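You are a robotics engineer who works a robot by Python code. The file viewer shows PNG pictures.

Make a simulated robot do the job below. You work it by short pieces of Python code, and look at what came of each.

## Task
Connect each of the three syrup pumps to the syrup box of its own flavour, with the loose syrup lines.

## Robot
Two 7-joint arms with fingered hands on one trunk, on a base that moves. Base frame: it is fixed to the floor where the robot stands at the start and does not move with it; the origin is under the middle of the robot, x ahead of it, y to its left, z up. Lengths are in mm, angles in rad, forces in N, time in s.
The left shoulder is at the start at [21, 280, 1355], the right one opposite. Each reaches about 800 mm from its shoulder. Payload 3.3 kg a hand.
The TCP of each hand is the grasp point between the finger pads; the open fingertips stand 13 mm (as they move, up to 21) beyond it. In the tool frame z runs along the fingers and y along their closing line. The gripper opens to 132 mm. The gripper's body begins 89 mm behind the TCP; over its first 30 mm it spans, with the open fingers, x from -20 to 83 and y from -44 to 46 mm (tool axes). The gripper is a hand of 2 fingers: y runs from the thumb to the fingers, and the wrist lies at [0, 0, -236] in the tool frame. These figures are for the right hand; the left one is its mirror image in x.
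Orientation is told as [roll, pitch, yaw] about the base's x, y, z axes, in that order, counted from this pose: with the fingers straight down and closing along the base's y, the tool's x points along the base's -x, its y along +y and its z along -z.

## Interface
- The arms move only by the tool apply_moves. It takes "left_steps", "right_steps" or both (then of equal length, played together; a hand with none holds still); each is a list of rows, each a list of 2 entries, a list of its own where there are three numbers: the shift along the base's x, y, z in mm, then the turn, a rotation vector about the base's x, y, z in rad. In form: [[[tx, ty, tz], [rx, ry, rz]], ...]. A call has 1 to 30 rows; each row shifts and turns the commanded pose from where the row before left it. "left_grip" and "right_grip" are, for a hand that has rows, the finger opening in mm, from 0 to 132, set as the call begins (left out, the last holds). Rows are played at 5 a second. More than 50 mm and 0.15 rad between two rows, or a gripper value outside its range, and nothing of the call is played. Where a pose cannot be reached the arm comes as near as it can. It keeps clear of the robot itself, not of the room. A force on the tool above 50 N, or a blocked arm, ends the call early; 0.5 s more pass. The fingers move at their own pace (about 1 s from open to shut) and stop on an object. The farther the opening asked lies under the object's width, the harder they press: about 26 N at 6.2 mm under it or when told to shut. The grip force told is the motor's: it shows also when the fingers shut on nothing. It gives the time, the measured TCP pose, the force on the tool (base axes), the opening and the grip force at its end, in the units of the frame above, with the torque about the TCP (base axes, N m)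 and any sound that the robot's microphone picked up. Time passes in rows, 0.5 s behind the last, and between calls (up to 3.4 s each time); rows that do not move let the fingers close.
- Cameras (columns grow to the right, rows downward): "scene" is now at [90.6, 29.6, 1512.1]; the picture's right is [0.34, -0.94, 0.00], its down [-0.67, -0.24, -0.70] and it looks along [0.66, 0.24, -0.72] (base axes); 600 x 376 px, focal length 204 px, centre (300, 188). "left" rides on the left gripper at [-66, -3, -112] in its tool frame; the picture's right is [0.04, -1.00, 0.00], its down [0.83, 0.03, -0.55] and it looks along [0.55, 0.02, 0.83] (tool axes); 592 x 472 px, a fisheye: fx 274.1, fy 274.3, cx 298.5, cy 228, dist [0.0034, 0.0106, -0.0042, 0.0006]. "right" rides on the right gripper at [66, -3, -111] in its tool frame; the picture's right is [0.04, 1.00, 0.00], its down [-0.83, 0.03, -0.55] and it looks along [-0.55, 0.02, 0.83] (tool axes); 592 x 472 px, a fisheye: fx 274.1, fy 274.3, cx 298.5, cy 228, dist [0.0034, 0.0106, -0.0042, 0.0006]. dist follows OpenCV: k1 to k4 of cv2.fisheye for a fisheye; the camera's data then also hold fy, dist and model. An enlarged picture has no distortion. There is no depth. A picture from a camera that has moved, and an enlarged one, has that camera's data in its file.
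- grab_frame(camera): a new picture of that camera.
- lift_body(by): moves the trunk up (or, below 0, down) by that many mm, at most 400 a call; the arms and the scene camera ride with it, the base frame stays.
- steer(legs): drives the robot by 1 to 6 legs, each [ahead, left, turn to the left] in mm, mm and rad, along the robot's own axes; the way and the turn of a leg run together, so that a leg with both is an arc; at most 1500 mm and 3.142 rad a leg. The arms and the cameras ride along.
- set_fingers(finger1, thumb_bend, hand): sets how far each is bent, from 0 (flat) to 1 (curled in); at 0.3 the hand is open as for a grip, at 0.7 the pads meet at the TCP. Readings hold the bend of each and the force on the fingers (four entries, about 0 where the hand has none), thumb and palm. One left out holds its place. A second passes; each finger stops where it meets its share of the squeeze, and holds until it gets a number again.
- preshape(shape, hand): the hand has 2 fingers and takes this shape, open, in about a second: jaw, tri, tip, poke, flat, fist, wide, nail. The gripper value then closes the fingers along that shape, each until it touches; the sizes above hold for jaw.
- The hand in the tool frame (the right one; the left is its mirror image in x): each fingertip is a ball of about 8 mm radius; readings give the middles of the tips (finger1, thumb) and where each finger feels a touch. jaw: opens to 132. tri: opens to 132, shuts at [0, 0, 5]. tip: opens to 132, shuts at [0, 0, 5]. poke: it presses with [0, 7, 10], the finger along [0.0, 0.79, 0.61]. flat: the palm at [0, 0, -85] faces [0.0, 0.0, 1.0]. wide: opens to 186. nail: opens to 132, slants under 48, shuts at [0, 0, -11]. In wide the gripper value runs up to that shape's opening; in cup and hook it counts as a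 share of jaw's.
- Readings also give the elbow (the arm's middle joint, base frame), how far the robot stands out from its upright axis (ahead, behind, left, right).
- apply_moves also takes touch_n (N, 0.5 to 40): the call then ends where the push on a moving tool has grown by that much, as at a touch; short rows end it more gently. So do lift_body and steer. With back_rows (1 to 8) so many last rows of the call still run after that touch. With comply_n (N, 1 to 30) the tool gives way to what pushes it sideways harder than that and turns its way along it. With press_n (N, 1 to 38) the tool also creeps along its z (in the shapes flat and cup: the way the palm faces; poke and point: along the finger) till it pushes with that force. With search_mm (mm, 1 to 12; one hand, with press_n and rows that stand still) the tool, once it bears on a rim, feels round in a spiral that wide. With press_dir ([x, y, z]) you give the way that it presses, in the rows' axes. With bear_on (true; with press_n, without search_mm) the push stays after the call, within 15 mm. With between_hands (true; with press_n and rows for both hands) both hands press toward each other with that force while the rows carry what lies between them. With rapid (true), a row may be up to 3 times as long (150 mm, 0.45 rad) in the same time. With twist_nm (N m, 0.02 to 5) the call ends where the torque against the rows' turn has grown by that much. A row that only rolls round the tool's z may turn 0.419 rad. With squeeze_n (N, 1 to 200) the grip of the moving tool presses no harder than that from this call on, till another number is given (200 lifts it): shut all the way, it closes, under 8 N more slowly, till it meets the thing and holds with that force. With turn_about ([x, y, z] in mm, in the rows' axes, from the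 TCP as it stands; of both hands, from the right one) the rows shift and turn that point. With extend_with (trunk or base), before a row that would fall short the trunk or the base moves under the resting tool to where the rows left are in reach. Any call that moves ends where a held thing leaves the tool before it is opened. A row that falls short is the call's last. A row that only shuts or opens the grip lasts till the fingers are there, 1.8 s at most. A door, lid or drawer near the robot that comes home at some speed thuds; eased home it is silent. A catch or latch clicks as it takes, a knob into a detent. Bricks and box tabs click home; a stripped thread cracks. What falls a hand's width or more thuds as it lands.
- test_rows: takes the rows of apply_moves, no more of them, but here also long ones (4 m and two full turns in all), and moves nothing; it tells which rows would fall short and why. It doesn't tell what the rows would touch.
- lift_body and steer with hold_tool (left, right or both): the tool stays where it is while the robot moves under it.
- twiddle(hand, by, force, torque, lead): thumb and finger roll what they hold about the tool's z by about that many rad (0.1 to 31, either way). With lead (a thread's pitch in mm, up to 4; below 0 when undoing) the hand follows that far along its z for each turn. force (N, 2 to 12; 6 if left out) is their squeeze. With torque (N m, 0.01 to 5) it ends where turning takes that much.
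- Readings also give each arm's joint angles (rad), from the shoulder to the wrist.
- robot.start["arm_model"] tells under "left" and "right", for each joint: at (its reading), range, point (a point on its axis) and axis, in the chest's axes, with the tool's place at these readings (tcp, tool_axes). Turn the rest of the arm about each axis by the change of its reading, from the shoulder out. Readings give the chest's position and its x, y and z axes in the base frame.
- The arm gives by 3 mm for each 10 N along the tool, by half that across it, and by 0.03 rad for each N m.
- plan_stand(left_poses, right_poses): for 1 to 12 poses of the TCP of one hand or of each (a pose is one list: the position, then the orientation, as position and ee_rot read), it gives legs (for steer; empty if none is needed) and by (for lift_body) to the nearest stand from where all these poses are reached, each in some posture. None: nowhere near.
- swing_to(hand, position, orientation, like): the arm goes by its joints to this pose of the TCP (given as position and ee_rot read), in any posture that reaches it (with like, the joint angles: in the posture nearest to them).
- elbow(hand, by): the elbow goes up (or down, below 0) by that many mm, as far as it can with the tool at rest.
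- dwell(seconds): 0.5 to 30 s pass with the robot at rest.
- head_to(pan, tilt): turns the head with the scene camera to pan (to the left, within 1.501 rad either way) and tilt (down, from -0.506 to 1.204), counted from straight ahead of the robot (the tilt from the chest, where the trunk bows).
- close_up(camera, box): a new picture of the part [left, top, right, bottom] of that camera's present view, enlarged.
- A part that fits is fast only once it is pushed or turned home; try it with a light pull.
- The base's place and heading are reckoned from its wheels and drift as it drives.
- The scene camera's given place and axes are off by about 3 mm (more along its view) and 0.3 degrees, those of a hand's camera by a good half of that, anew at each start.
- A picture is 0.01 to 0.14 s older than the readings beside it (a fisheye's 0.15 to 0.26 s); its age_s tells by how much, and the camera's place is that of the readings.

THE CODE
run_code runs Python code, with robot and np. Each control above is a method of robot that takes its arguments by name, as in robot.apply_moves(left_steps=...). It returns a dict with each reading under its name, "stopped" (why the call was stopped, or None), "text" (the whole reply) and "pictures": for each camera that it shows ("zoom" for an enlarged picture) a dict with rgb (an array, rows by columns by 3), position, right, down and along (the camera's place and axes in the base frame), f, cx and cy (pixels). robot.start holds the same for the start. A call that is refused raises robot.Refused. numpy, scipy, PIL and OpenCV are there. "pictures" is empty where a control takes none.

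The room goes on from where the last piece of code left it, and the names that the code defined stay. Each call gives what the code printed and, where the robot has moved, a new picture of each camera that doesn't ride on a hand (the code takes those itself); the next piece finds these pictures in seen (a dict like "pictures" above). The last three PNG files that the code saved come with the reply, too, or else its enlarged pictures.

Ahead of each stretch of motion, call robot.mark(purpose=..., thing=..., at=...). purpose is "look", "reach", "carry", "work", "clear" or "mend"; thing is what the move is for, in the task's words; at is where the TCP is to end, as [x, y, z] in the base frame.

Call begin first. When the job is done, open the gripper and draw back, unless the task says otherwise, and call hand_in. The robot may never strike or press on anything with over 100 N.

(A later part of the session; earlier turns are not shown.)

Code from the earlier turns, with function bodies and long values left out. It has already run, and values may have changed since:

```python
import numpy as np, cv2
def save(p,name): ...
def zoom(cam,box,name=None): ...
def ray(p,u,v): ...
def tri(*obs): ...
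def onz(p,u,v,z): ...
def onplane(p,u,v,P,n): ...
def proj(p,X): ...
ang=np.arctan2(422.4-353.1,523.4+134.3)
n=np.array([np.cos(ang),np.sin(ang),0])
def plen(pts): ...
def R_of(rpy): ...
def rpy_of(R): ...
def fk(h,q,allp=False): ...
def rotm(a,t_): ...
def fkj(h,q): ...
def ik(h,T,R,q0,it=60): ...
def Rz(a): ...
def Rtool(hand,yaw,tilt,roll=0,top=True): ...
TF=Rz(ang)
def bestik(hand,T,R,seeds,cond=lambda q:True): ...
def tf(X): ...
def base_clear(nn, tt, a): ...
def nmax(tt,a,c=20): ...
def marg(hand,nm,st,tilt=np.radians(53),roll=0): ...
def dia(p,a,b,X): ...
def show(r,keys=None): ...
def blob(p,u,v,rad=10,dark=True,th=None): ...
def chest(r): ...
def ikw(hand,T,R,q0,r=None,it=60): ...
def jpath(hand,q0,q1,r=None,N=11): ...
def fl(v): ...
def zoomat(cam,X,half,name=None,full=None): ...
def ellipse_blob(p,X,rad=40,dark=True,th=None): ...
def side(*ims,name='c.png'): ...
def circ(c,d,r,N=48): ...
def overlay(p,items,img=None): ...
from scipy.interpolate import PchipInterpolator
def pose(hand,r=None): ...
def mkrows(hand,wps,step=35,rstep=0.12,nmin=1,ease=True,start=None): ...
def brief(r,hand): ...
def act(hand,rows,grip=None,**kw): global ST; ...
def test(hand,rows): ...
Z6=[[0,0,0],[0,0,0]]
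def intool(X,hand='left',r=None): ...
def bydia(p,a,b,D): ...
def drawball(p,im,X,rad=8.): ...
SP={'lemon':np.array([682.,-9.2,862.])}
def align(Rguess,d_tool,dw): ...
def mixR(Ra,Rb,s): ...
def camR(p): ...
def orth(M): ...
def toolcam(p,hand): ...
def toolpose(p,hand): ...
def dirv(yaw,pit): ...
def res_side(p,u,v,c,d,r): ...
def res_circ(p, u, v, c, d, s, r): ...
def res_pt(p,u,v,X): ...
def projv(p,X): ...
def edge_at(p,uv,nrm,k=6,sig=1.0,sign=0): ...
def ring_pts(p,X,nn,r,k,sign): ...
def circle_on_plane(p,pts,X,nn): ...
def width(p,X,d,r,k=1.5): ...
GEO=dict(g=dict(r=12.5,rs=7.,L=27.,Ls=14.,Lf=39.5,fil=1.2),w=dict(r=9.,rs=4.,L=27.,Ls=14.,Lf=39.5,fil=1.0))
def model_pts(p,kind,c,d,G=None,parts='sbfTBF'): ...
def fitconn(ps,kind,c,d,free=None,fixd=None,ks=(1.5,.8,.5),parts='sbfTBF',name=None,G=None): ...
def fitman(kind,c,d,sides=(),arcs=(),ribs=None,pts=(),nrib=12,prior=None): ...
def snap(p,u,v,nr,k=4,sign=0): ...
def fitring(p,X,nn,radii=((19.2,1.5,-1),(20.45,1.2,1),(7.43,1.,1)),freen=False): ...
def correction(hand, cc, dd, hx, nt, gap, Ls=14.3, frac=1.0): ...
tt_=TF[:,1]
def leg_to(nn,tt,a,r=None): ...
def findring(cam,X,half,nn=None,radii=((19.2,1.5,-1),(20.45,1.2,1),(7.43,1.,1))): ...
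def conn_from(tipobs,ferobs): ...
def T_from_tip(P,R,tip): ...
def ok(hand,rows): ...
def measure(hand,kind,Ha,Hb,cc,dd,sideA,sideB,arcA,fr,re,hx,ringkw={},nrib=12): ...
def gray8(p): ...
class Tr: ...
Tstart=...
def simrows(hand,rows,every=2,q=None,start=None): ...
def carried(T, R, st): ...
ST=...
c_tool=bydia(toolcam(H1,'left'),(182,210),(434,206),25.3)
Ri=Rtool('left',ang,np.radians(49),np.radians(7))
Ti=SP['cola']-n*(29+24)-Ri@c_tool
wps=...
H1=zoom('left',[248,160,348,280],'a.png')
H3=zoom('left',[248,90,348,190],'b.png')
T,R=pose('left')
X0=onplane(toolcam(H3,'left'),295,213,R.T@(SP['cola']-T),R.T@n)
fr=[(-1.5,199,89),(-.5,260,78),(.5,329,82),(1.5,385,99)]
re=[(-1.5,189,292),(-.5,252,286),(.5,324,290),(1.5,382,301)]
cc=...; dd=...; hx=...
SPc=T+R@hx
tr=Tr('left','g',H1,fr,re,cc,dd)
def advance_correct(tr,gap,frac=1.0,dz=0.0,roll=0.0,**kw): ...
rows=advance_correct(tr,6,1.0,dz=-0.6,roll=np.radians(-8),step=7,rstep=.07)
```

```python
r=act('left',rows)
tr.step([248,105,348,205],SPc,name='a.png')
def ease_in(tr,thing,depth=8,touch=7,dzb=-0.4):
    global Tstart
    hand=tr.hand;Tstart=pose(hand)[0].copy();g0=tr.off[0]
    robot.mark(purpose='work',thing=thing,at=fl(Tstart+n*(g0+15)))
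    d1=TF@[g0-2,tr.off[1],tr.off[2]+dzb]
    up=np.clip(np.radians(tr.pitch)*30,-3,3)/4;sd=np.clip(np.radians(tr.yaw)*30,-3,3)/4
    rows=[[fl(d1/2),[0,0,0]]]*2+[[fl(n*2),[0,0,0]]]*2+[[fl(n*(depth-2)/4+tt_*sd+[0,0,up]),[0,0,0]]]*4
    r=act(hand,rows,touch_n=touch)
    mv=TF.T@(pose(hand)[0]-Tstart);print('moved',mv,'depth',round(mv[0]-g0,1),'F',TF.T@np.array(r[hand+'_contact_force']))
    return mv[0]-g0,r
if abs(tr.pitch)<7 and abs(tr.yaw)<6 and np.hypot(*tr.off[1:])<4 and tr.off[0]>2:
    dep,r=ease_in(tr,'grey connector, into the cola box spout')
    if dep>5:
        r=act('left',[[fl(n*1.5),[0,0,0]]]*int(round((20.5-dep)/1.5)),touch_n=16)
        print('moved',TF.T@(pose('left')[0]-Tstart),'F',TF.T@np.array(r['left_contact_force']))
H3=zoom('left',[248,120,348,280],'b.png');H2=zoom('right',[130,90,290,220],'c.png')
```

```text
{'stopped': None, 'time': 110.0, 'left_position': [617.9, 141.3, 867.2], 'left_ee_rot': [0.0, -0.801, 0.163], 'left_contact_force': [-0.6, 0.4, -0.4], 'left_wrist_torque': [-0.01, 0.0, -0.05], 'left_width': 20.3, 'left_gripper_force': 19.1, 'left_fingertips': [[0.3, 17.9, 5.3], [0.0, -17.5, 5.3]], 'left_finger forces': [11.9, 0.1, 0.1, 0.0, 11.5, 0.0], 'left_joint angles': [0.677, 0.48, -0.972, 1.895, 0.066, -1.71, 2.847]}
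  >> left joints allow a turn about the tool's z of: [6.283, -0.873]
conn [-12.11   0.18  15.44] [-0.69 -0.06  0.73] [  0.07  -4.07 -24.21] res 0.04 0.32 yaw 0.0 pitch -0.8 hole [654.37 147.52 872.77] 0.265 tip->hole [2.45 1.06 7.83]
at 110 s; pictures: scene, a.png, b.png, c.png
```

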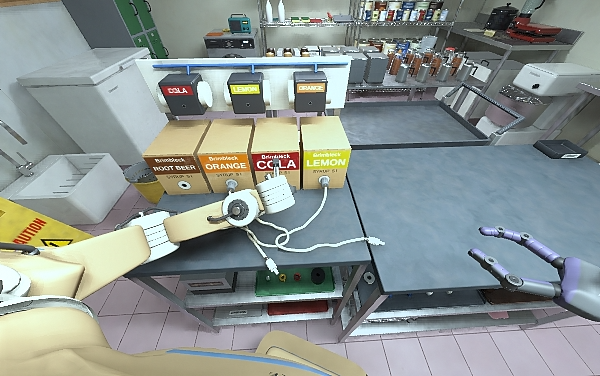

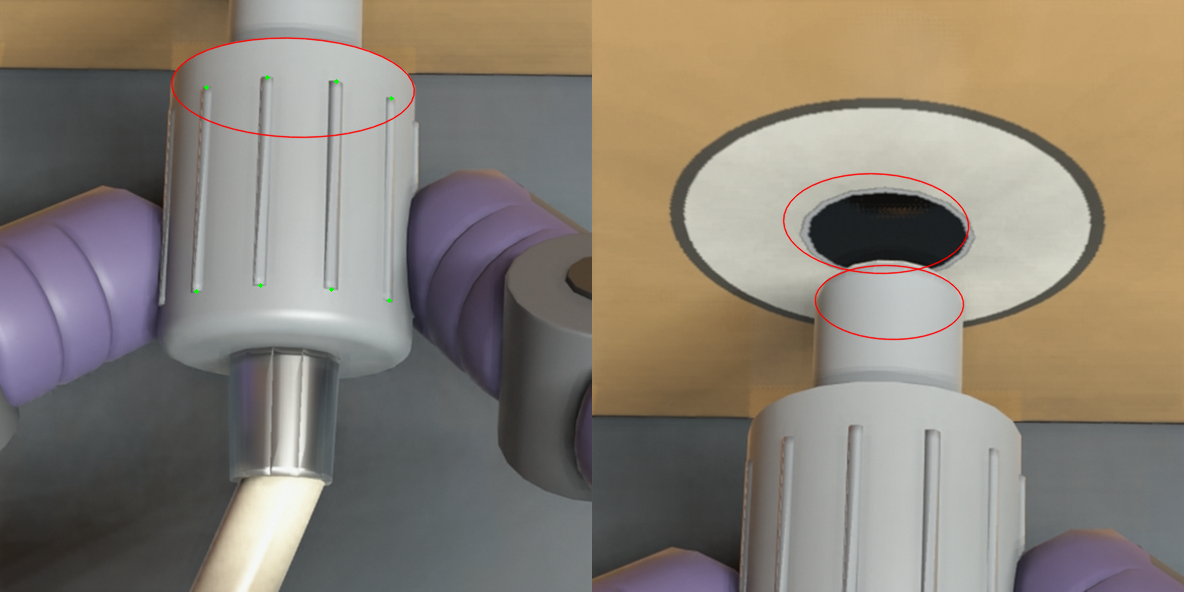

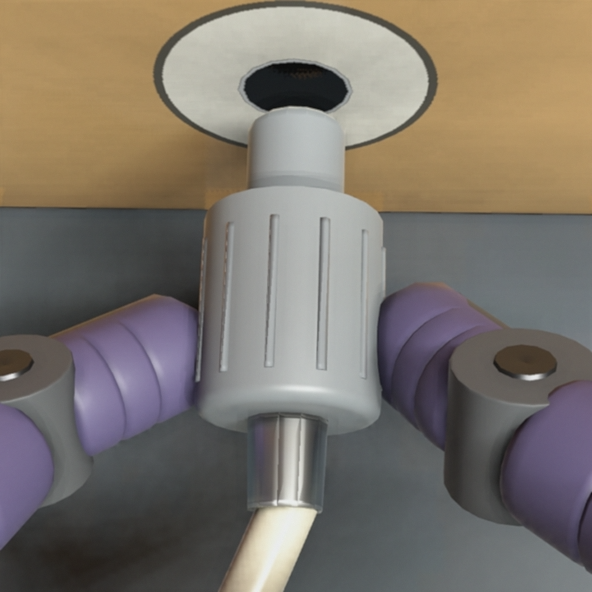

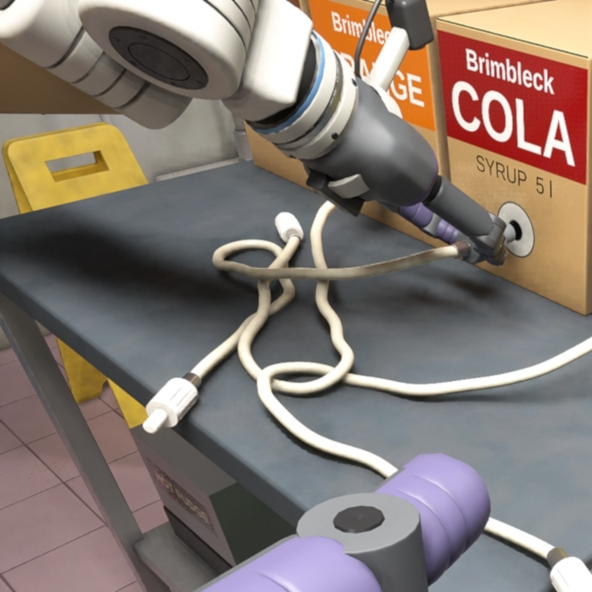

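```python
def refit_hole(tr,boxB,hole_world,ringkw={},name=None):
    T,R=pose(tr.hand);Hb=zoom(tr.hand,boxB);Bt=toolcam(Hb,tr.hand);R=orth(R+toolpose(Hb,tr.hand)[1]);nt=R.T@n
    h0=R.T@(hole_world-T);best=None
    a=R.T@tt_;b=R.T@np.array([0,0,1.])
    for da,db in [(0,0),(0,2),(0,-2),(1.5,0),(-1.5,0)]:
        hx,hn,e_=fitring(Bt,h0+a*da+b*db,nt,**ringkw)
        if best is None or e_<best[1]: best=(hx,e_)
        if e_<0.07: break
    tr.hx,tr.nt=best[0],nt;tr.e=best[1];tr.off=TF.T@R@(tr.hx-tr.cc-tr.dd*GEO[tr.kind]['Ls'])
    print('hole',T+R@tr.hx,round(best[1],3),'tip->hole',tr.off)
    if name: save(dict(rgb=overlay(Bt,[(GEO[tr.kind]['rs'],tr.cc+tr.dd*14,tr.dd),(GEO[tr.kind]['rs']+1.3,tr.hx,nt)])),name)
tr.step([248,105,348,205],SPc,fit_hole=False)
refit_hole(tr,[248,105,348,205],SPc,name='a.png')
if tr.e<.12 and abs(tr.pitch)<7 and abs(tr.yaw)<6 and np.hypot(*tr.off[1:])<3 and tr.off[0]>2:
    dep,r=ease_in(tr,'grey connector, into the cola box spout',dzb=-0.2)
    if dep>5:
        r=act('left',[[fl(n*1.5),[0,0,0]]]*int(round((20.5-dep)/1.5)),touch_n=16)
        print('moved',TF.T@(pose('left')[0]-Tstart),'F',TF.T@np.array(r['left_contact_force']))
H3=zoom('left',[248,120,348,280],'b.png');H2=zoom('right',[130,90,290,220],'c.png')
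```

```text
conn [-12.15   0.18  15.38] [-0.69 -0.06  0.73] [  0.07  -4.07 -24.19] res 0.03 0.33 yaw 0.0 pitch -0.7 hole [657.93 147.29 865.95] 0 tip->hole [5.99 0.45 0.93]
hole [658.03 147.25 865.64] 0.07 tip->hole [6.08 0.4  0.62]
{'stopped': None, 'time': 112.0, 'left_position': [630.2, 142.3, 866.3], 'left_ee_rot': [-0.008, -0.798, 0.166], 'left_contact_force': [-5.9, 0.6, -0.3], 'left_wrist_torque': [-0.02, 0.02, -0.03], 'left_width': 20.3, 'left_gripper_force': 25.9, 'left_fingertips': [[-0.1, 17.9, 4.4], [0.0, -15.4, 3.7]], 'left_finger forces': [25.1, 0.1, 0.1, 0.1, 24.2, 0.1], 'left_joint angles': [0.681, 0.473, -0.96, 1.852, 0.134, -1.67, 2.766]}
  >> left joints allow a turn about the tool's z of: [6.283, -1.047]
moved [12.34 -0.29 -0.9 ] depth 6.3 F [-5.8   1.21 -0.3 ]
{'stopped': None, 'time': 114.3, 'left_position': [641.0, 144.5, 867.3], 'left_ee_rot': [-0.005, -0.796, 0.164], 'left_contact_force': [-13.7, -0.6, -3.3], 'left_wrist_torque': [-0.02, 0.01, -0.04], 'left_width': 20.2, 'left_gripper_force': 26.2, 'left_fingertips': [[-0.1, 17.9, 4.4], [0.0, -15.4, 3.7]], 'left_finger forces': [25.7, 0.0, 0.0, 0.1, 25.1, 0.0], 'left_joint angles': [0.675, 0.454, -0.918, 1.806, 0.133, -1.641, 2.724]}
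  >> left joints allow a turn about the tool's z of: [6.283, -1.222]
  >> heard: snap
moved [23.31  0.76  0.1 ] F [-13.69   0.84  -3.3 ]
at 114 s; pictures: scene, a.png, b.png, c.png
```

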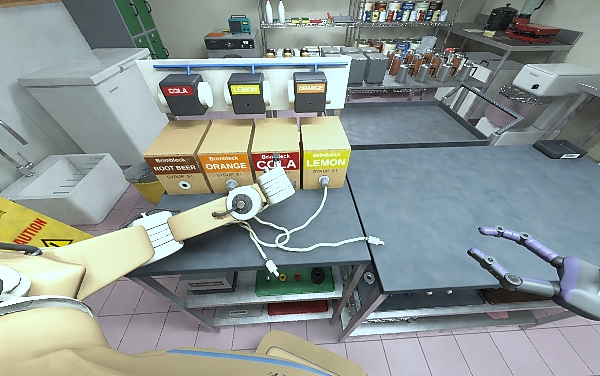

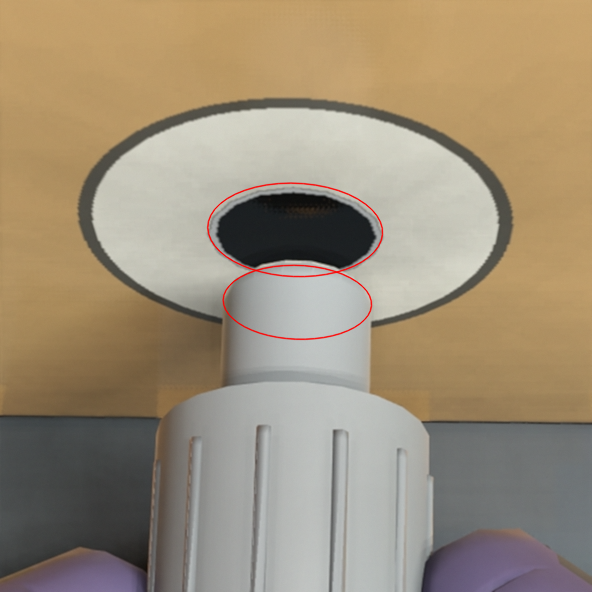

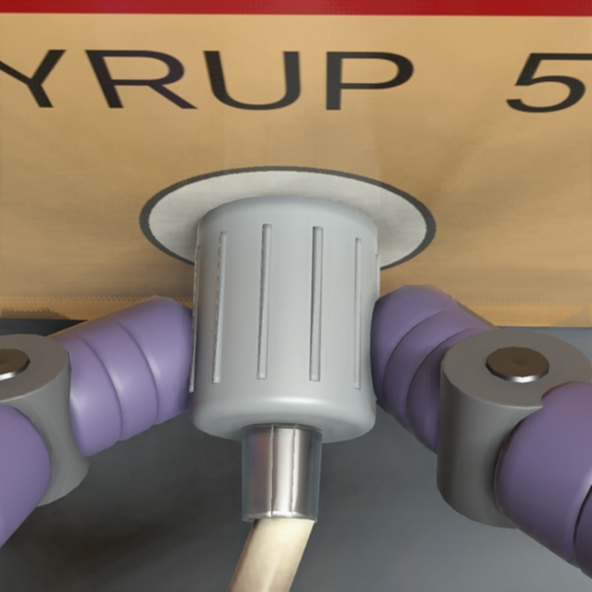

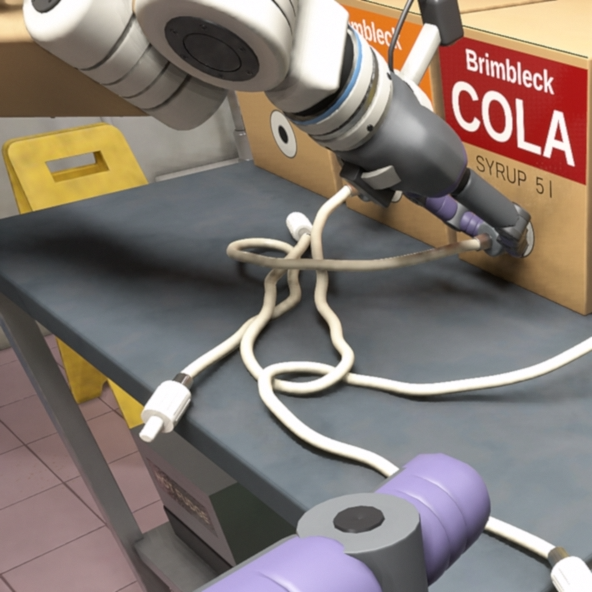

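```python
r=act('left',[[fl(-n*3.0+[0,0,-.4]),[0,0,0]]]*3+[Z6]*2)
print('moved',TF.T@(pose('left')[0]-Tstart),'F',TF.T@np.array(r['left_contact_force']))
N1=zoom('scene',[215,200,395,300],'a.png')
H2=zoom('right',[145,115,225,195],'b.png')
H4=zoomat('right',TF@[452,-195,829],25,'c.png')
```

```text
{'stopped': None, 'time': 115.5, 'left_position': [640.0, 143.4, 865.5], 'left_ee_rot': [-0.015, -0.803, 0.171], 'left_contact_force': [6.0, -0.4, 0.4], 'left_wrist_torque': [-0.01, -0.04, -0.08], 'left_width': 19.8, 'left_gripper_force': 26.3, 'left_fingertips': [[-0.1, 16.8, 3.6], [0.4, -17.0, 5.4]], 'left_finger forces': [21.3, 0.0, 0.0, 0.0, 22.6, 0.1], 'left_joint angles': [0.679, 0.471, -0.942, 1.831, 0.14, -1.648, 2.749]}
  >> left joints allow a turn about the tool's z of: [6.283, -1.047]
moved [22.2  -0.23 -1.7 ] F [ 5.93 -1.03  0.4 ]
at 116 s; pictures: scene, a.png, b.png, c.png
```

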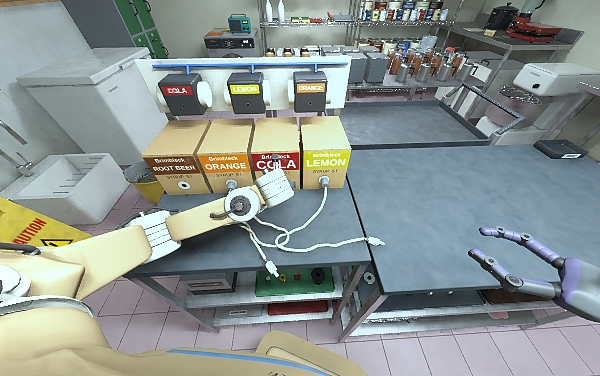

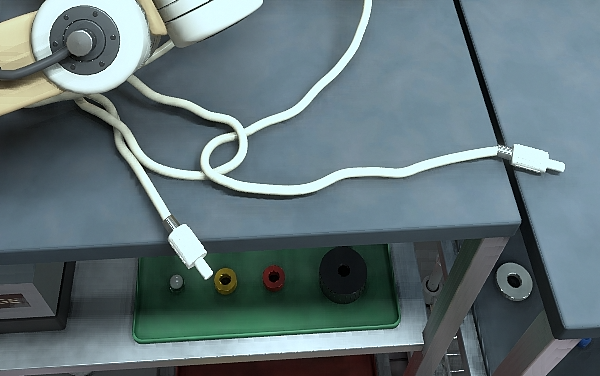

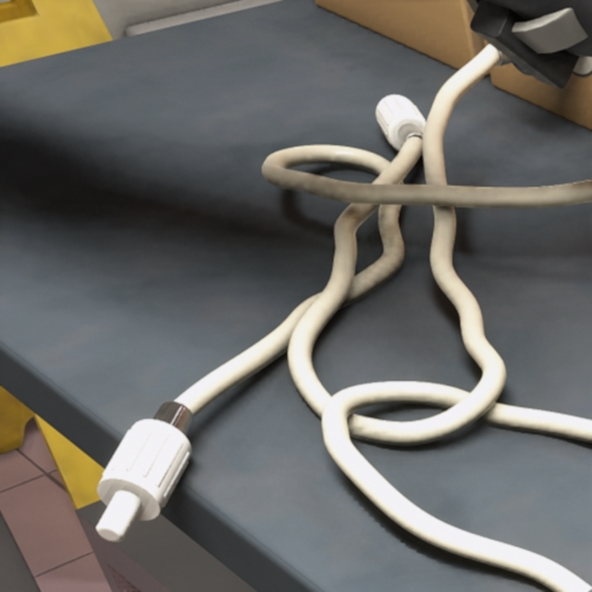

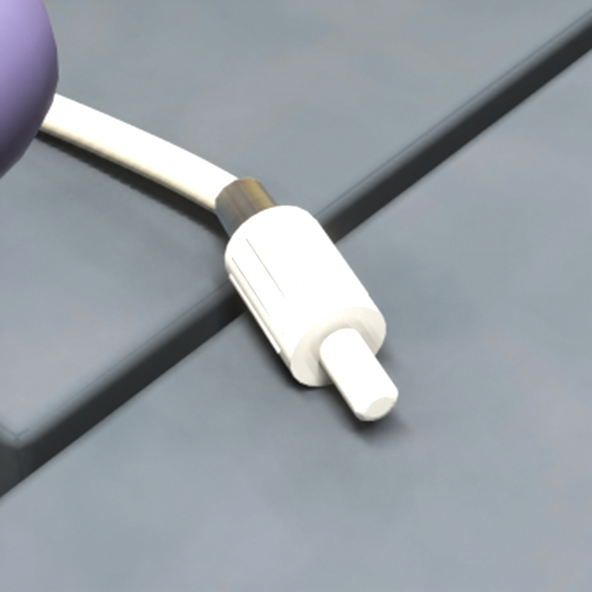

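```python
cAw,dAw=conn_from([(N1,208,275),(H2,111,531)],[(N1,167,219),(H2,180,410)])
cBw,dBw=conn_from([(N1,562,168),(H4,377,406)],[(N1,499,152),(H4,238,196)])
print(tf(cAw),tf(cBw))
yawA=np.arctan2(dAw[1],dAw[0])
for tl in (50,55,60):
    RA=Rtool('left',yawA,np.radians(tl));print(tl,ikw('left',cAw+[0,0,4],RA,[1,1,-1.2,1.5,-.8,1.0,2.2]))
T,R=pose('left')
RA=Rtool('left',yawA,np.radians(58));TA=cAw-dAw*[1,1,0]*25+[0,0,70]
Ry=lambda y,tl=50,ro=0:Rtool('left',y,np.radians(tl),np.radians(ro))
wps=[(T-n*10+[0,0,18],Ry(ang-0.05,50,-5)),(T-n*30+[0,0,50]-tt_*10,Ry(ang-0.55,56,-8)),(np.array([545,110,930]),Ry(-1.35,58,-4)),(TA,RA)]
rows=mkrows('left',wps,step=32,rstep=.125)
q=simrows('left',rows);good=ok('left',rows)
```

```text
tip [364.67 113.75 817.74] [1.9, 1.9] fer [403.   150.28 827.64] [2.4, 2.4] len 53.9 yaw -2.38 pitch -0.185 centre [384.69 132.83 822.91]
tip [ 463.8  -171.94  825.35] [1.6, 1.6] fer [ 475.92 -121.38  827.65] [2.4, 2.4] len 52.0 yaw -1.806 pitch -0.044 centre [ 470.14 -145.5   826.55]
[396.49  91.79 822.91] [ 452.31 -193.96  826.55]
50 (array([ 1.3 ,  0.84, -1.7 ,  1.65, -0.98,  0.62,  1.89]), np.float64(2.4305451850775356e-13), np.float64(0.4867720945843208), array([ 420.31,  437.4 , 1117.52]))
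55 (array([ 1.27,  0.83, -1.72,  1.56, -0.97,  0.73,  1.82]), np.float64(1.4318839218767057e-13), np.float64(0.49881316551387245), array([ 420.4 ,  433.65, 1110.86]))
60 (array([ 1.25,  0.8 , -1.75,  1.46, -0.96,  0.85,  1.75]), np.float64(1.8430074378864074e-13), np.float64(0.5099361255526618), array([ 421.54,  427.21, 1104.15]))
0 [636. 143. 873.] [ 0.65  0.51 -0.93  1.88  0.14 -1.6   2.74] err 0.0 wr [ 462.  128. 1033.] el [364. 374. 979.]
2 [624. 140. 895.] [ 0.45  0.54 -0.71  2.06  0.11 -1.43  2.54] err 0.0 wr [ 441.  170. 1041.] el [326. 399. 957.]
4 [616. 134. 911.] [ 0.17 -0.14  0.18  2.13 -0.52 -1.31  1.94] err 0.0 wr [ 440.  211. 1047.] el [223. 251. 902.]
6 [605. 127. 919.] [ 1.54 -0.4   2.48  2.14 -1.47 -1.67  0.86] err 145.9 wr [ 437.  322. 1042.] el [ 401.  133. 1146.]
8 [590. 120. 924.] [ 1.62 -0.4   2.52  2.04 -1.47 -1.96  0.6 ] err 59.0 wr [ 462.  306. 1048.] el [ 402.  132. 1166.]
10 [572. 114. 928.] [ 1.61 -0.4   2.41  1.99 -1.33 -2.01  0.38] err 103.1 wr [ 478.  318. 1056.] el [ 404.  134. 1165.]
12 [551. 110. 930.] [ 1.48 -0.4   2.11  2.   -0.98 -2.01  0.13] err 202.7 wr [ 485.  360. 1069.] el [ 404.  139. 1139.]
14 [526. 111. 929.] [ 1.27 -0.4   1.7   2.   -0.59 -2.01 -0.09] err 283.7 wr [ 493.  387. 1087.] el [ 395.  145. 1094.]
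16 [496. 117. 923.] [ 1.04 -0.4   1.32  1.91 -0.27 -2.01 -0.29] err 302.4 wr [ 519.  373. 1090.] el [ 375.  151. 1047.]
18 [462. 128. 913.] [ 0.89 -0.25  1.04  1.96 -0.14 -2.01 -0.39] err 409.7 wr [ 513.  394. 1121.] el [ 382.  175. 1034.]
20 [423. 142. 900.] [ 1.81  0.18  2.57  1.47  1.47  0.6  -3.  ] err 96.0 wr [ 550.  318. 1032.] el [ 456.  285. 1227.]
22 [402. 150. 893.] [ 1.78  0.14  2.57  1.47  1.47  0.64 -3.  ] err 114.2 wr [ 549.  308. 1016.] el [ 457.  276. 1212.]
23 rows: every row is in reach
left fingertips at the last pose, as now bent (base frame): [[409.0, 136.0, 891.0], [385.0, 160.0, 890.0]]
at 116 s; pictures: scene
```

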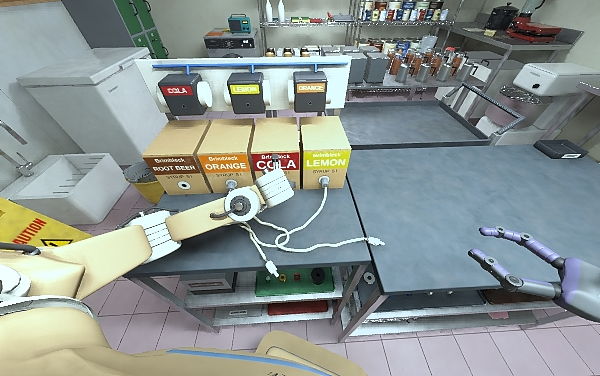

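```python
wps=[(T-n*12+[0,0,20],Ry(ang+0.0,49,-2)),(T-n*34+[0,0,52],Ry(ang-0.12,53,-4))]
rows=mkrows('left',wps,step=24,rstep=.1)
q=simrows('left',rows,every=1);good=ok('left',rows)
qA=ikw('left',TA,RA,[1.25,.9,-1.6,1.5,-.9,.9,1.9]);print(qA)
jpath('left',q,qA[0])
```

```text
0 [636. 143. 873.] [ 0.67  0.49 -0.95  1.86  0.14 -1.63  2.75] err 0.0 wr [ 464.  122. 1034.] el [368. 369. 981.]
1 [627. 142. 886.] [ 0.68  0.54 -0.98  1.95  0.14 -1.64  2.78] err 0.0 wr [ 449.  130. 1041.] el [369. 382. 986.]
2 [617. 141. 902.] [ 0.67  0.59 -0.99  2.05  0.13 -1.63  2.78] err 0.0 wr [ 433.  141. 1051.] el [367. 396. 990.]
3 [610. 140. 913.] [ 0.67  0.63 -0.99  2.12  0.13 -1.62  2.78] err 0.0 wr [ 422.  149. 1057.] el [366. 405. 993.]
4 [606. 140. 918.] [ 0.67  0.65 -0.99  2.14  0.13 -1.61  2.78] err 0.0 wr [ 418.  153. 1059.] el [365. 409. 995.]
5 rows: every row is in reach
left fingertips at the last pose, as now bent (base frame): [[607.0, 158.0, 914.0], [608.0, 124.0, 916.0]]
(array([ 1.47,  0.9 , -1.8 ,  1.6 , -1.  ,  0.9 ,  1.86]), np.float64(1.5380442881953002e-13), np.float64(0.4644660762266455), array([ 420.57,  449.31, 1152.19]))
0.0 [606. 140. 917.] z [ 0.8  -0.05 -0.6 ] wrist [ 418.  153. 1059.] elbow [365. 409. 995.]
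0.1 [622.  91. 930.] z [ 0.83 -0.24 -0.51] wrist [ 426.  148. 1049.] elbow [ 377.  411. 1009.]
0.2 [620.  47. 930.] z [ 0.78 -0.43 -0.46] wrist [ 436.  148. 1039.] elbow [ 388.  414. 1025.]
0.3 [604.  13. 920.] z [ 0.66 -0.59 -0.46] wrist [ 447.  152. 1028.] elbow [ 397.  416. 1041.]
0.4 [579.  -5. 900.] z [ 0.5  -0.7  -0.51] wrist [ 460.  161. 1019.] elbow [ 405.  420. 1057.]
0.5 [548.  -6. 876.] z [ 0.31 -0.76 -0.57] wrist [ 475.  173. 1012.] elbow [ 411.  423. 1073.]
0.6 [514.  10. 856.] z [ 0.1  -0.76 -0.64] wrist [ 490.  190. 1007.] elbow [ 416.  428. 1089.]
0.7 [481.  39. 843.] z [-0.11 -0.72 -0.68] wrist [ 506.  210. 1005.] elbow [ 419.  433. 1106.]
0.8 [450.  77. 844.] z [-0.3  -0.66 -0.69] wrist [ 521.  233. 1006.] elbow [ 421.  438. 1122.]
0.9 [423. 115. 861.] z [-0.48 -0.61 -0.63] wrist [ 535.  260. 1011.] elbow [ 422.  443. 1137.]
1.0 [402. 150. 893.] z [-0.61 -0.59 -0.53] wrist [ 548.  288. 1018.] elbow [ 421.  449. 1152.]
at 116 s; pictures: scene
```

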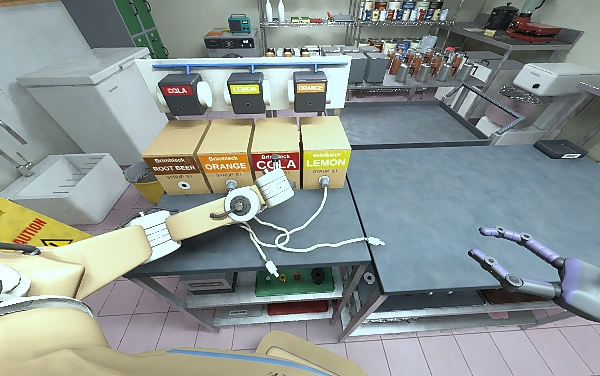

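```python
def rows_from_joints(hand,qs,step=34,rstep=.13,start=None,pre=()):
    C,A=chest(ST);qs=np.array(qs);s=np.r_[0,np.cumsum(np.linalg.norm(np.diff(qs,axis=0),axis=1))]
    Q=PchipInterpolator(s,qs)(np.linspace(0,s[-1],13))[1:]
    w=[]
    for q in Q:
        Tq,Rq,_,_=fkj(hand,q);w.append((A@Tq+C,A@Rq))
    return w
qm=ikw('left',[555,45,940],Ry(-1.0,56,-6),(q+qA[0])/2,it=12);print(qm)
w2=rows_from_joints('left',[q,qm[0],qA[0]]);w2[-1]=(TA,RA)
rows=mkrows('left',wps+w2,step=40,rstep=.135)
q2=simrows('left',rows);good=ok('left',rows)
```

```text
(array([ 0.96,  0.92, -1.04,  2.09, -0.7 , -0.44,  3.  ]), np.float64(48.736783339415226), np.float64(0.0), array([ 389.31,  465.16, 1079.01]))
0 [631. 142. 880.] [ 0.68  0.52 -0.97  1.91  0.14 -1.64  2.77] err 0.0 wr [ 456.  126. 1038.] el [369. 376. 984.]
2 [610. 135. 928.] [ 0.67  0.67 -0.99  2.16  0.12 -1.55  2.76] err 0.0 wr [ 417.  159. 1062.] el [365. 417. 998.]
4 [625. 104. 948.] [ 0.6   0.68 -0.87  2.14  0.02 -1.29  2.63] err 0.0 wr [ 427.  171. 1059.] el [354. 423. 991.]
6 [620.  81. 950.] [ 0.43  0.54 -0.44  2.12 -0.57 -1.07  2.64] err 0.0 wr [ 440.  189. 1058.] el [326. 403. 958.]
8 [597.  65. 942.] [ 0.49  0.58 -0.37  2.09 -0.93 -0.84  2.79] err 0.0 wr [ 449.  207. 1060.] el [340. 412. 972.]
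10 [561.  48. 940.] [ 0.58  0.62 -0.38  2.07 -1.14 -0.58  2.86] err 0.0 wr [ 459.  217. 1070.] el [357. 417. 991.]
12 [519.  34. 940.] [ 0.66  0.63 -0.41  2.02 -1.27 -0.34  2.85] err 0.0 wr [ 469.  219. 1078.] el [ 372.  415. 1005.]
14 [478.  38. 926.] [ 0.72  0.64 -0.46  1.95 -1.38 -0.12  2.73] err 0.0 wr [ 481.  222. 1074.] el [ 381.  413. 1015.]
16 [443.  59. 909.] [ 0.78  0.67 -0.54  1.85 -1.47  0.08  2.53] err 1.1 wr [ 496.  230. 1063.] el [ 388.  417. 1027.]
18 [415.  91. 895.] [ 0.89  0.75 -0.76  1.73 -1.47  0.32  2.27] err 3.4 wr [ 514.  244. 1046.] el [ 398.  430. 1053.]
20 [402. 130. 891.] [ 1.04  0.82 -1.04  1.57 -1.47  0.58  1.88] err 5.2 wr [ 536.  270. 1026.] el [ 408.  438. 1082.]
22 [402. 150. 893.] [ 1.15  0.84 -1.22  1.48 -1.47  0.72  1.65] err 2.0 wr [ 548.  288. 1018.] el [ 413.  440. 1099.]
23 rows: every row is in reach
left fingertips at the last pose, as now bent (base frame): [[409.0, 136.0, 891.0], [385.0, 160.0, 891.0]]
at 116 s; pictures: scene
```

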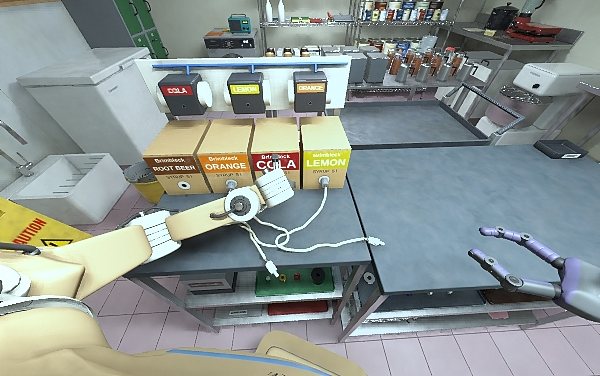

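```python
robot.mark(purpose='clear',thing='grey connector in the cola box',at=fl(wps[-1][0]))
r=act('left',[[fl(n*1.2),[0,0,0]]]*2+[Z6]*2+rows[:3],grip=42)
robot.mark(purpose='reach',thing='white plug of the cola line',at=fl(cAw+[0,0,3]))
r=act('left',rows[3:]+[Z6])
print(r['left_elbow'])
G1=robot.grab_frame(camera='left')['pictures']['left'];save(G1,'a.png')
H1=zoomat('left',cAw,45,'b.png');H2=zoom('right',[145,115,225,195],'c.png')
```

```text
{'stopped': None, 'time': 117.3, 'left_position': [610.2, 135.7, 928.7], 'left_ee_rot': [-0.107, -0.955, 0.01], 'left_contact_force': [-0.5, 0.0, -0.1], 'left_wrist_torque': [-0.01, 0.0, 0.01], 'left_width': 42.6, 'left_gripper_force': 0.1, 'left_fingertips': [[-0.2, 29.7, 5.9], [0.1, -30.2, 4.5]], 'left_finger forces': [0.1, 0.1, 0.1, 0.0, 0.0, 0.0], 'left_joint angles': [0.672, 0.658, -0.988, 2.164, 0.12, -1.578, 2.74]}
  >> left joints allow a turn about the tool's z of: [6.283, -0.698]
{'stopped': None, 'time': 121.8, 'left_position': [403.3, 150.4, 893.1], 'left_ee_rot': [0.011, -1.008, -2.384], 'left_contact_force': [-0.3, -0.1, 0.4], 'left_wrist_torque': [0.01, 0.0, -0.02], 'left_width': 42.2, 'left_gripper_force': 0.0, 'left_fingertips': [[-0.2, 29.7, 5.9], [0.1, -30.2, 4.5]], 'left_finger forces': [0.1, 0.0, 0.1, 0.1, 0.0, 0.0], 'left_joint angles': [1.236, 0.883, -1.395, 1.546, -1.311, 0.775, 1.73]}
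  >> left joints allow a turn about the tool's z of: [5.236, -1.222]
[413.2, 452.8, 1117.8]
at 122 s; pictures: scene, a.png, b.png, c.png
```

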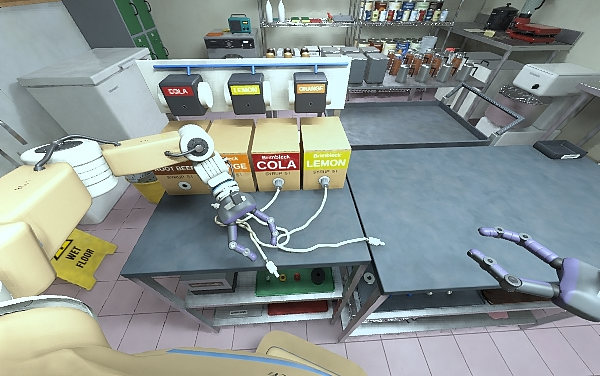

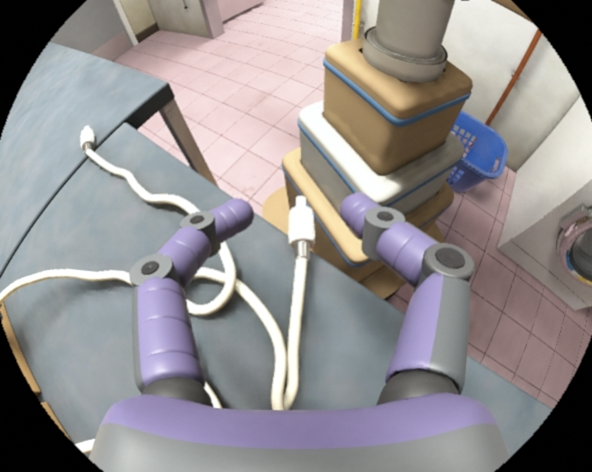

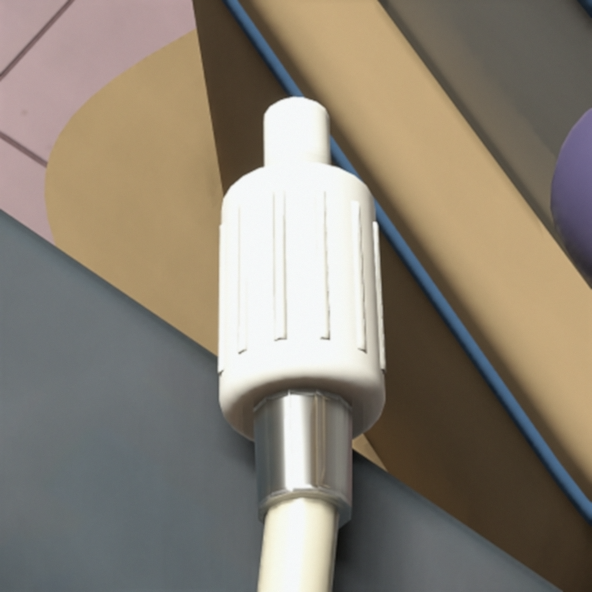

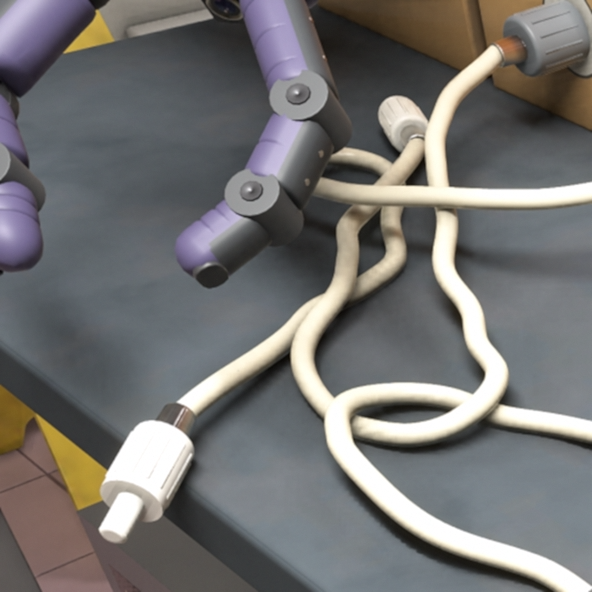

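```python
T,R=pose('left');Ht=toolcam(H1,'left')
sides=[(Ht,*snap(H1,u,v,[1,0],3),r_) for u,v,r_ in [(263,125,4),(264,155,4),(330,125,4),(331,155,4),(222,208,9),(218,385,9),(375,205,9),(386,388,9)]]
arcs=[(Ht,*snap(H1,u,v,[0,1],3),0,9) for u,v in [(238,180),(255,170),(345,170),(362,181)]]
ribs=(Ht,[(-1.5,240,203),(-.5,279,191),(.5,321,190),(1.5,355,201)],[(-1.5,242,352),(-.5,280,340),(.5,325,339),(1.5,363,350)])
cc,dd,ex,rs_=fitman('w',R.T@(cAw+14*dAw-T),R.T@dAw,sides,arcs,ribs);print(ex,abs(rs_).max())
cw=T+R@(cc-dd*14.2);dw=R@dd;print(cw,dw,np.arctan2(dw[1],dw[0]),np.degrees(np.arcsin(dw[2])))
print(conn_from([(H1,296,113),(H2,113,533)],[(H1,303,510),(H2,181,412)]))
e1,e2=onz(H1,0,212,819),onz(H1,555,590,819);print('edge',tf(e1),tf(e2),'plug',tf(cw))
```

```text
[  0.02  -4.03 -23.66] 0.25
[386.75 134.46 824.54] [-0.72 -0.69 -0.14] -2.377426208568004 -7.840175022293195
tip [366.21 115.16 819.93] [0.8, 0.8] fer [405.01 152.29 829.71] [0.5, 0.5] len 54.6 yaw -2.378 pitch -0.18 centre [386.47 134.54 825.03]
(array([386.47, 134.54, 825.03]), array([-0.71, -0.68, -0.18]))
edge [406.86  54.94 819.  ] [406.96 134.47 819.  ] plug [398.71  93.2  824.54]
at 122 s; pictures: none, as the robot has not moved
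```

```python
cw=np.array([386.6,134.5,824.9]);yaww=-2.378;pw=np.radians(-9);dw=dirv(yaww,pw)
Rg=Rz(yaww)@rotm([0,1,0],-pw)@Rtool('left',0,np.radians(61),np.radians(17))
goal=cw-dw*4.5+[0,0,0.5]
Tg=goal-Rg@[0,0,5]
rows=mkrows('left',[(Tg+[3,3,32],Rg),(Tg+[0,0,12],Rg)],step=18,rstep=.09)
if ok('left',rows):
    r=act('left',rows,grip=31)
    H1=zoom('left',[248,165,348,285],'a.png');H2=zoomat('right',cw+[0,0,8],16,'b.png')
```

```text
7 rows: every row is in reach
left fingertips at the last pose, as now bent (base frame): [[407.0, 117.0, 846.0], [370.0, 160.0, 830.0]]
{'stopped': None, 'time': 123.7, 'left_position': [389.9, 141.4, 839.7], 'left_ee_rot': [0.446, -0.853, -2.774], 'left_contact_force': [-0.4, 1.2, -0.2], 'left_wrist_torque': [-0.01, 0.0, -0.02], 'left_width': 31.3, 'left_gripper_force': 0.1, 'left_fingertips': [[-0.3, 22.8, 4.5], [-0.1, -24.5, 5.4]], 'left_finger forces': [0.0, 0.1, 0.1, 0.1, 0.0, 0.0], 'left_joint angles': [1.087, 0.983, -1.41, 1.735, -1.009, 0.562, 1.606]}
  >> left joints allow a turn about the tool's z of: [4.887, -1.396]
at 124 s; pictures: scene, a.png, b.png
```

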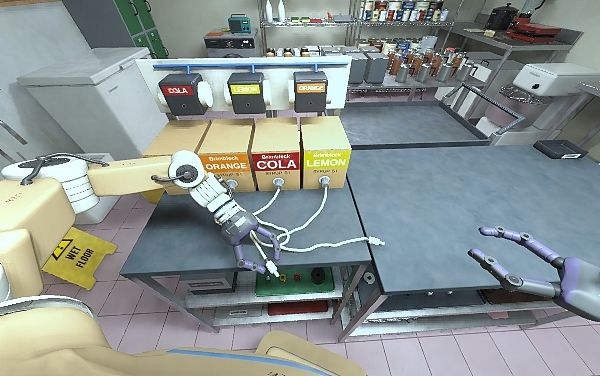

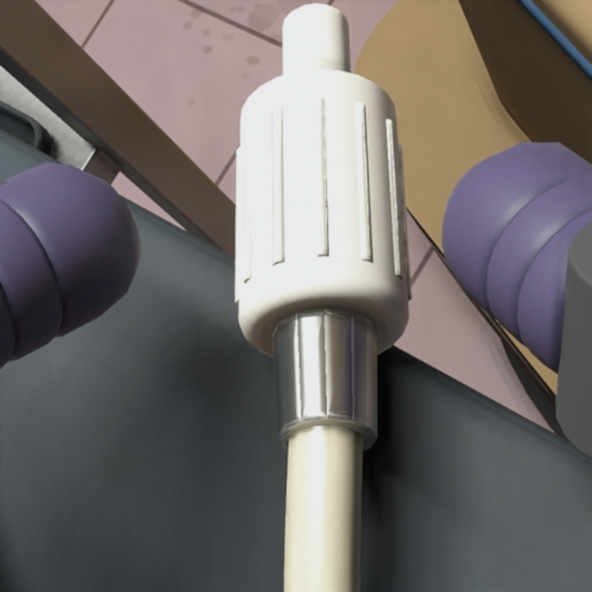

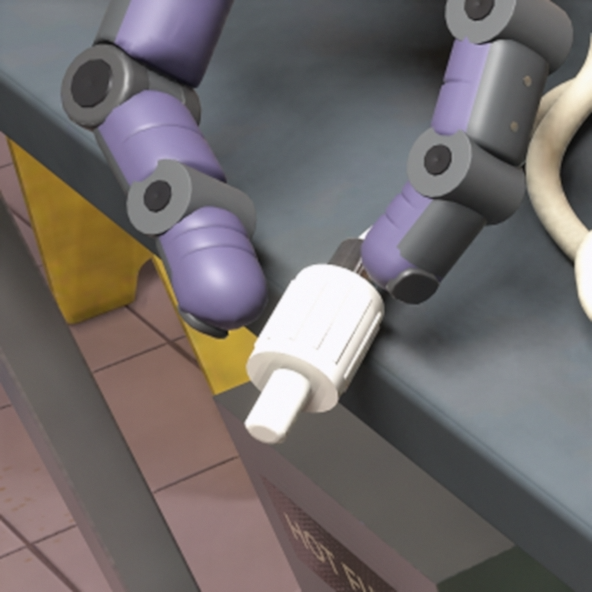

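```python
T,R=pose('left');Ht=toolcam(H1,'left')
sides=[(Ht,*snap(H1,u,v,[1,0],3),r_) for u,v,r_ in [(282,35,4),(282,65,4),(349,35,4),(350,62,4),(240,125,9),(238,315,9),(395,112,9),(408,308,9)]]
arcs=[(Ht,*snap(H1,u,v,[0,1],3),0,9) for u,v in [(255,93),(272,80),(365,78),(382,89)]]
ribs=(Ht,[(-1,278,104),(0,321,98),(1,359,102),(2,388,119)],[(-1,278,263),(0,323,255),(1,367,261),(2,398,276)])
cc,dd,ex,rs_=fitman('w',R.T@(cw+14*dw-T),R.T@dw,sides,arcs,ribs);print(ex,abs(rs_).max())
cw2=T+R@(cc-dd*14.2);print(cw2,R@dd)
goal=cw2-dw*4+[0,0,0.3];d=goal-(T+R@[0,-0.5,5]);print(d)
rows=[[fl(np.array([d[0]/2,d[1]/2,d[2]*.25])),[0,0,0]]]*2+[[[0,0,float(d[2]*.125)],[0,0,0]]]*4
r=act('left',rows,touch_n=2.5)
T,R=pose('left');print([T+R@np.array(x) for x in ST['left_fingertips']], R.T@(cw2-T))
H1=zoom('left',[248,160,348,280],'a.png');H2=zoomat('right',cw+[0,0,3],16,'b.png')
```

```text
[  0.02  -3.87 -23.8 ] 0.29
[384.9  133.64 823.54] [-0.72 -0.67 -0.14]
[  0.56  -2.15 -12.12]
{'stopped': None, 'time': 125.2, 'left_position': [391.9, 139.4, 829.3], 'left_ee_rot': [0.446, -0.853, -2.774], 'left_contact_force': [0.2, -0.6, 1.0], 'left_wrist_torque': [-0.02, 0.0, 0.01], 'left_width': 31.3, 'left_gripper_force': 0.1, 'left_fingertips': [[-0.3, 22.8, 4.5], [-0.1, -24.5, 5.4]], 'left_finger forces': [0.0, 0.0, 0.0, 0.0, 0.0, 0.0], 'left_joint angles': [1.068, 0.962, -1.422, 1.702, -0.997, 0.555, 1.581]}
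  >> left joints allow a turn about the tool's z of: [4.887, -1.571]
[array([403.87, 119.89, 833.32]), array([373.88, 153.65, 819.22])] [-1.32 -1.85 10.49]
at 125 s; pictures: scene, a.png, b.png
```

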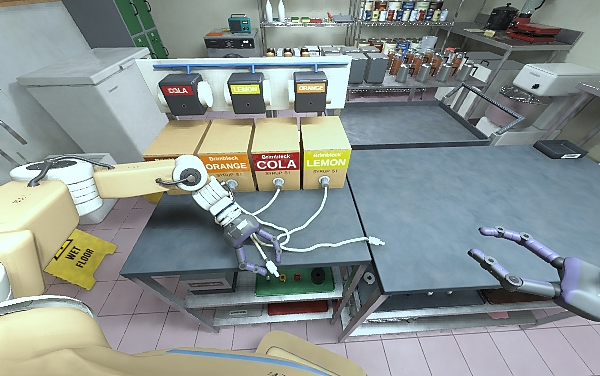

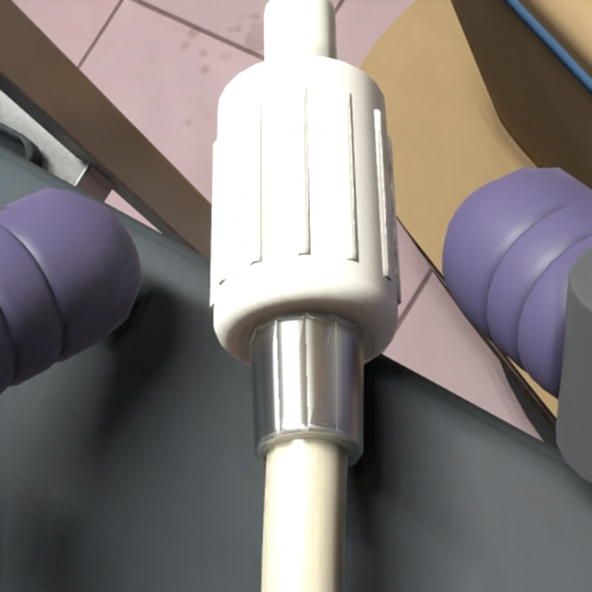

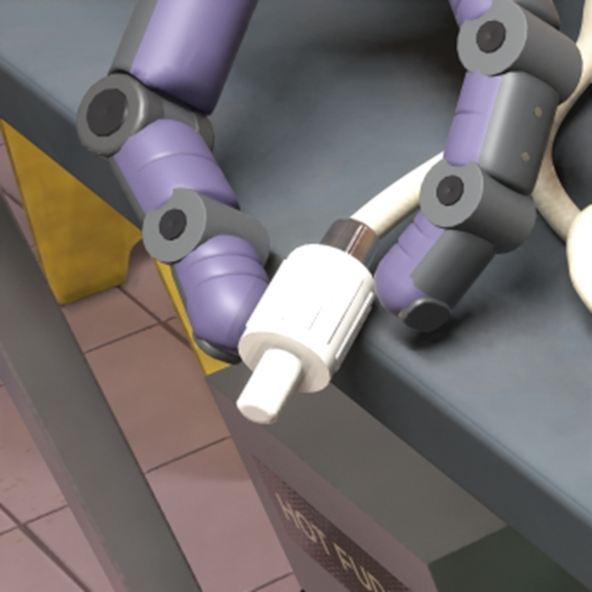

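```python
T,R=pose('left')
sh=R@[0,-0.9,0]+dw*0.7
r=act('left',[[fl(sh),[0,0,0]]]+[Z6]*6,grip=0)
H1=zoom('left',[248,160,348,280],'a.png');H2=zoomat('right',cw+[0,0,3],16,'b.png')
# pump ports from the scene and right cameras
PP={'cola':np.array([750,422,1078.]),'lemon':np.array([770,236,1078.]),'orange':np.array([790,48,1078.])}
ims=[]
for k in PP:
    a=zoomat('scene',PP[k],12);b_=zoomat('right',PP[k],14);ims.append((a,b_))
side(*[np.vstack([cv2.resize(a['rgb'],(400,251)),cv2.resize(b_['rgb'],(400,400))]) for a,b_ in ims],name='c.png')
```

```text
{'stopped': None, 'time': 127.0, 'left_position': [391.6, 139.4, 828.6], 'left_ee_rot': [0.446, -0.853, -2.774], 'left_contact_force': [0.1, 0.3, -0.6], 'left_wrist_torque': [0.02, -0.01, -0.05], 'left_width': 15.1, 'left_gripper_force': 25.9, 'left_fingertips': [[-0.2, 14.9, 4.3], [-0.3, -12.2, 2.4]], 'left_finger forces': [22.1, 0.0, 0.0, 0.0, 22.3, 0.1], 'left_joint angles': [1.066, 0.962, -1.422, 1.702, -0.997, 0.553, 1.58]}
  >> left joints allow a turn about the tool's z of: [4.887, -1.571]
at 127 s; pictures: scene, a.png, b.png, c.png
```

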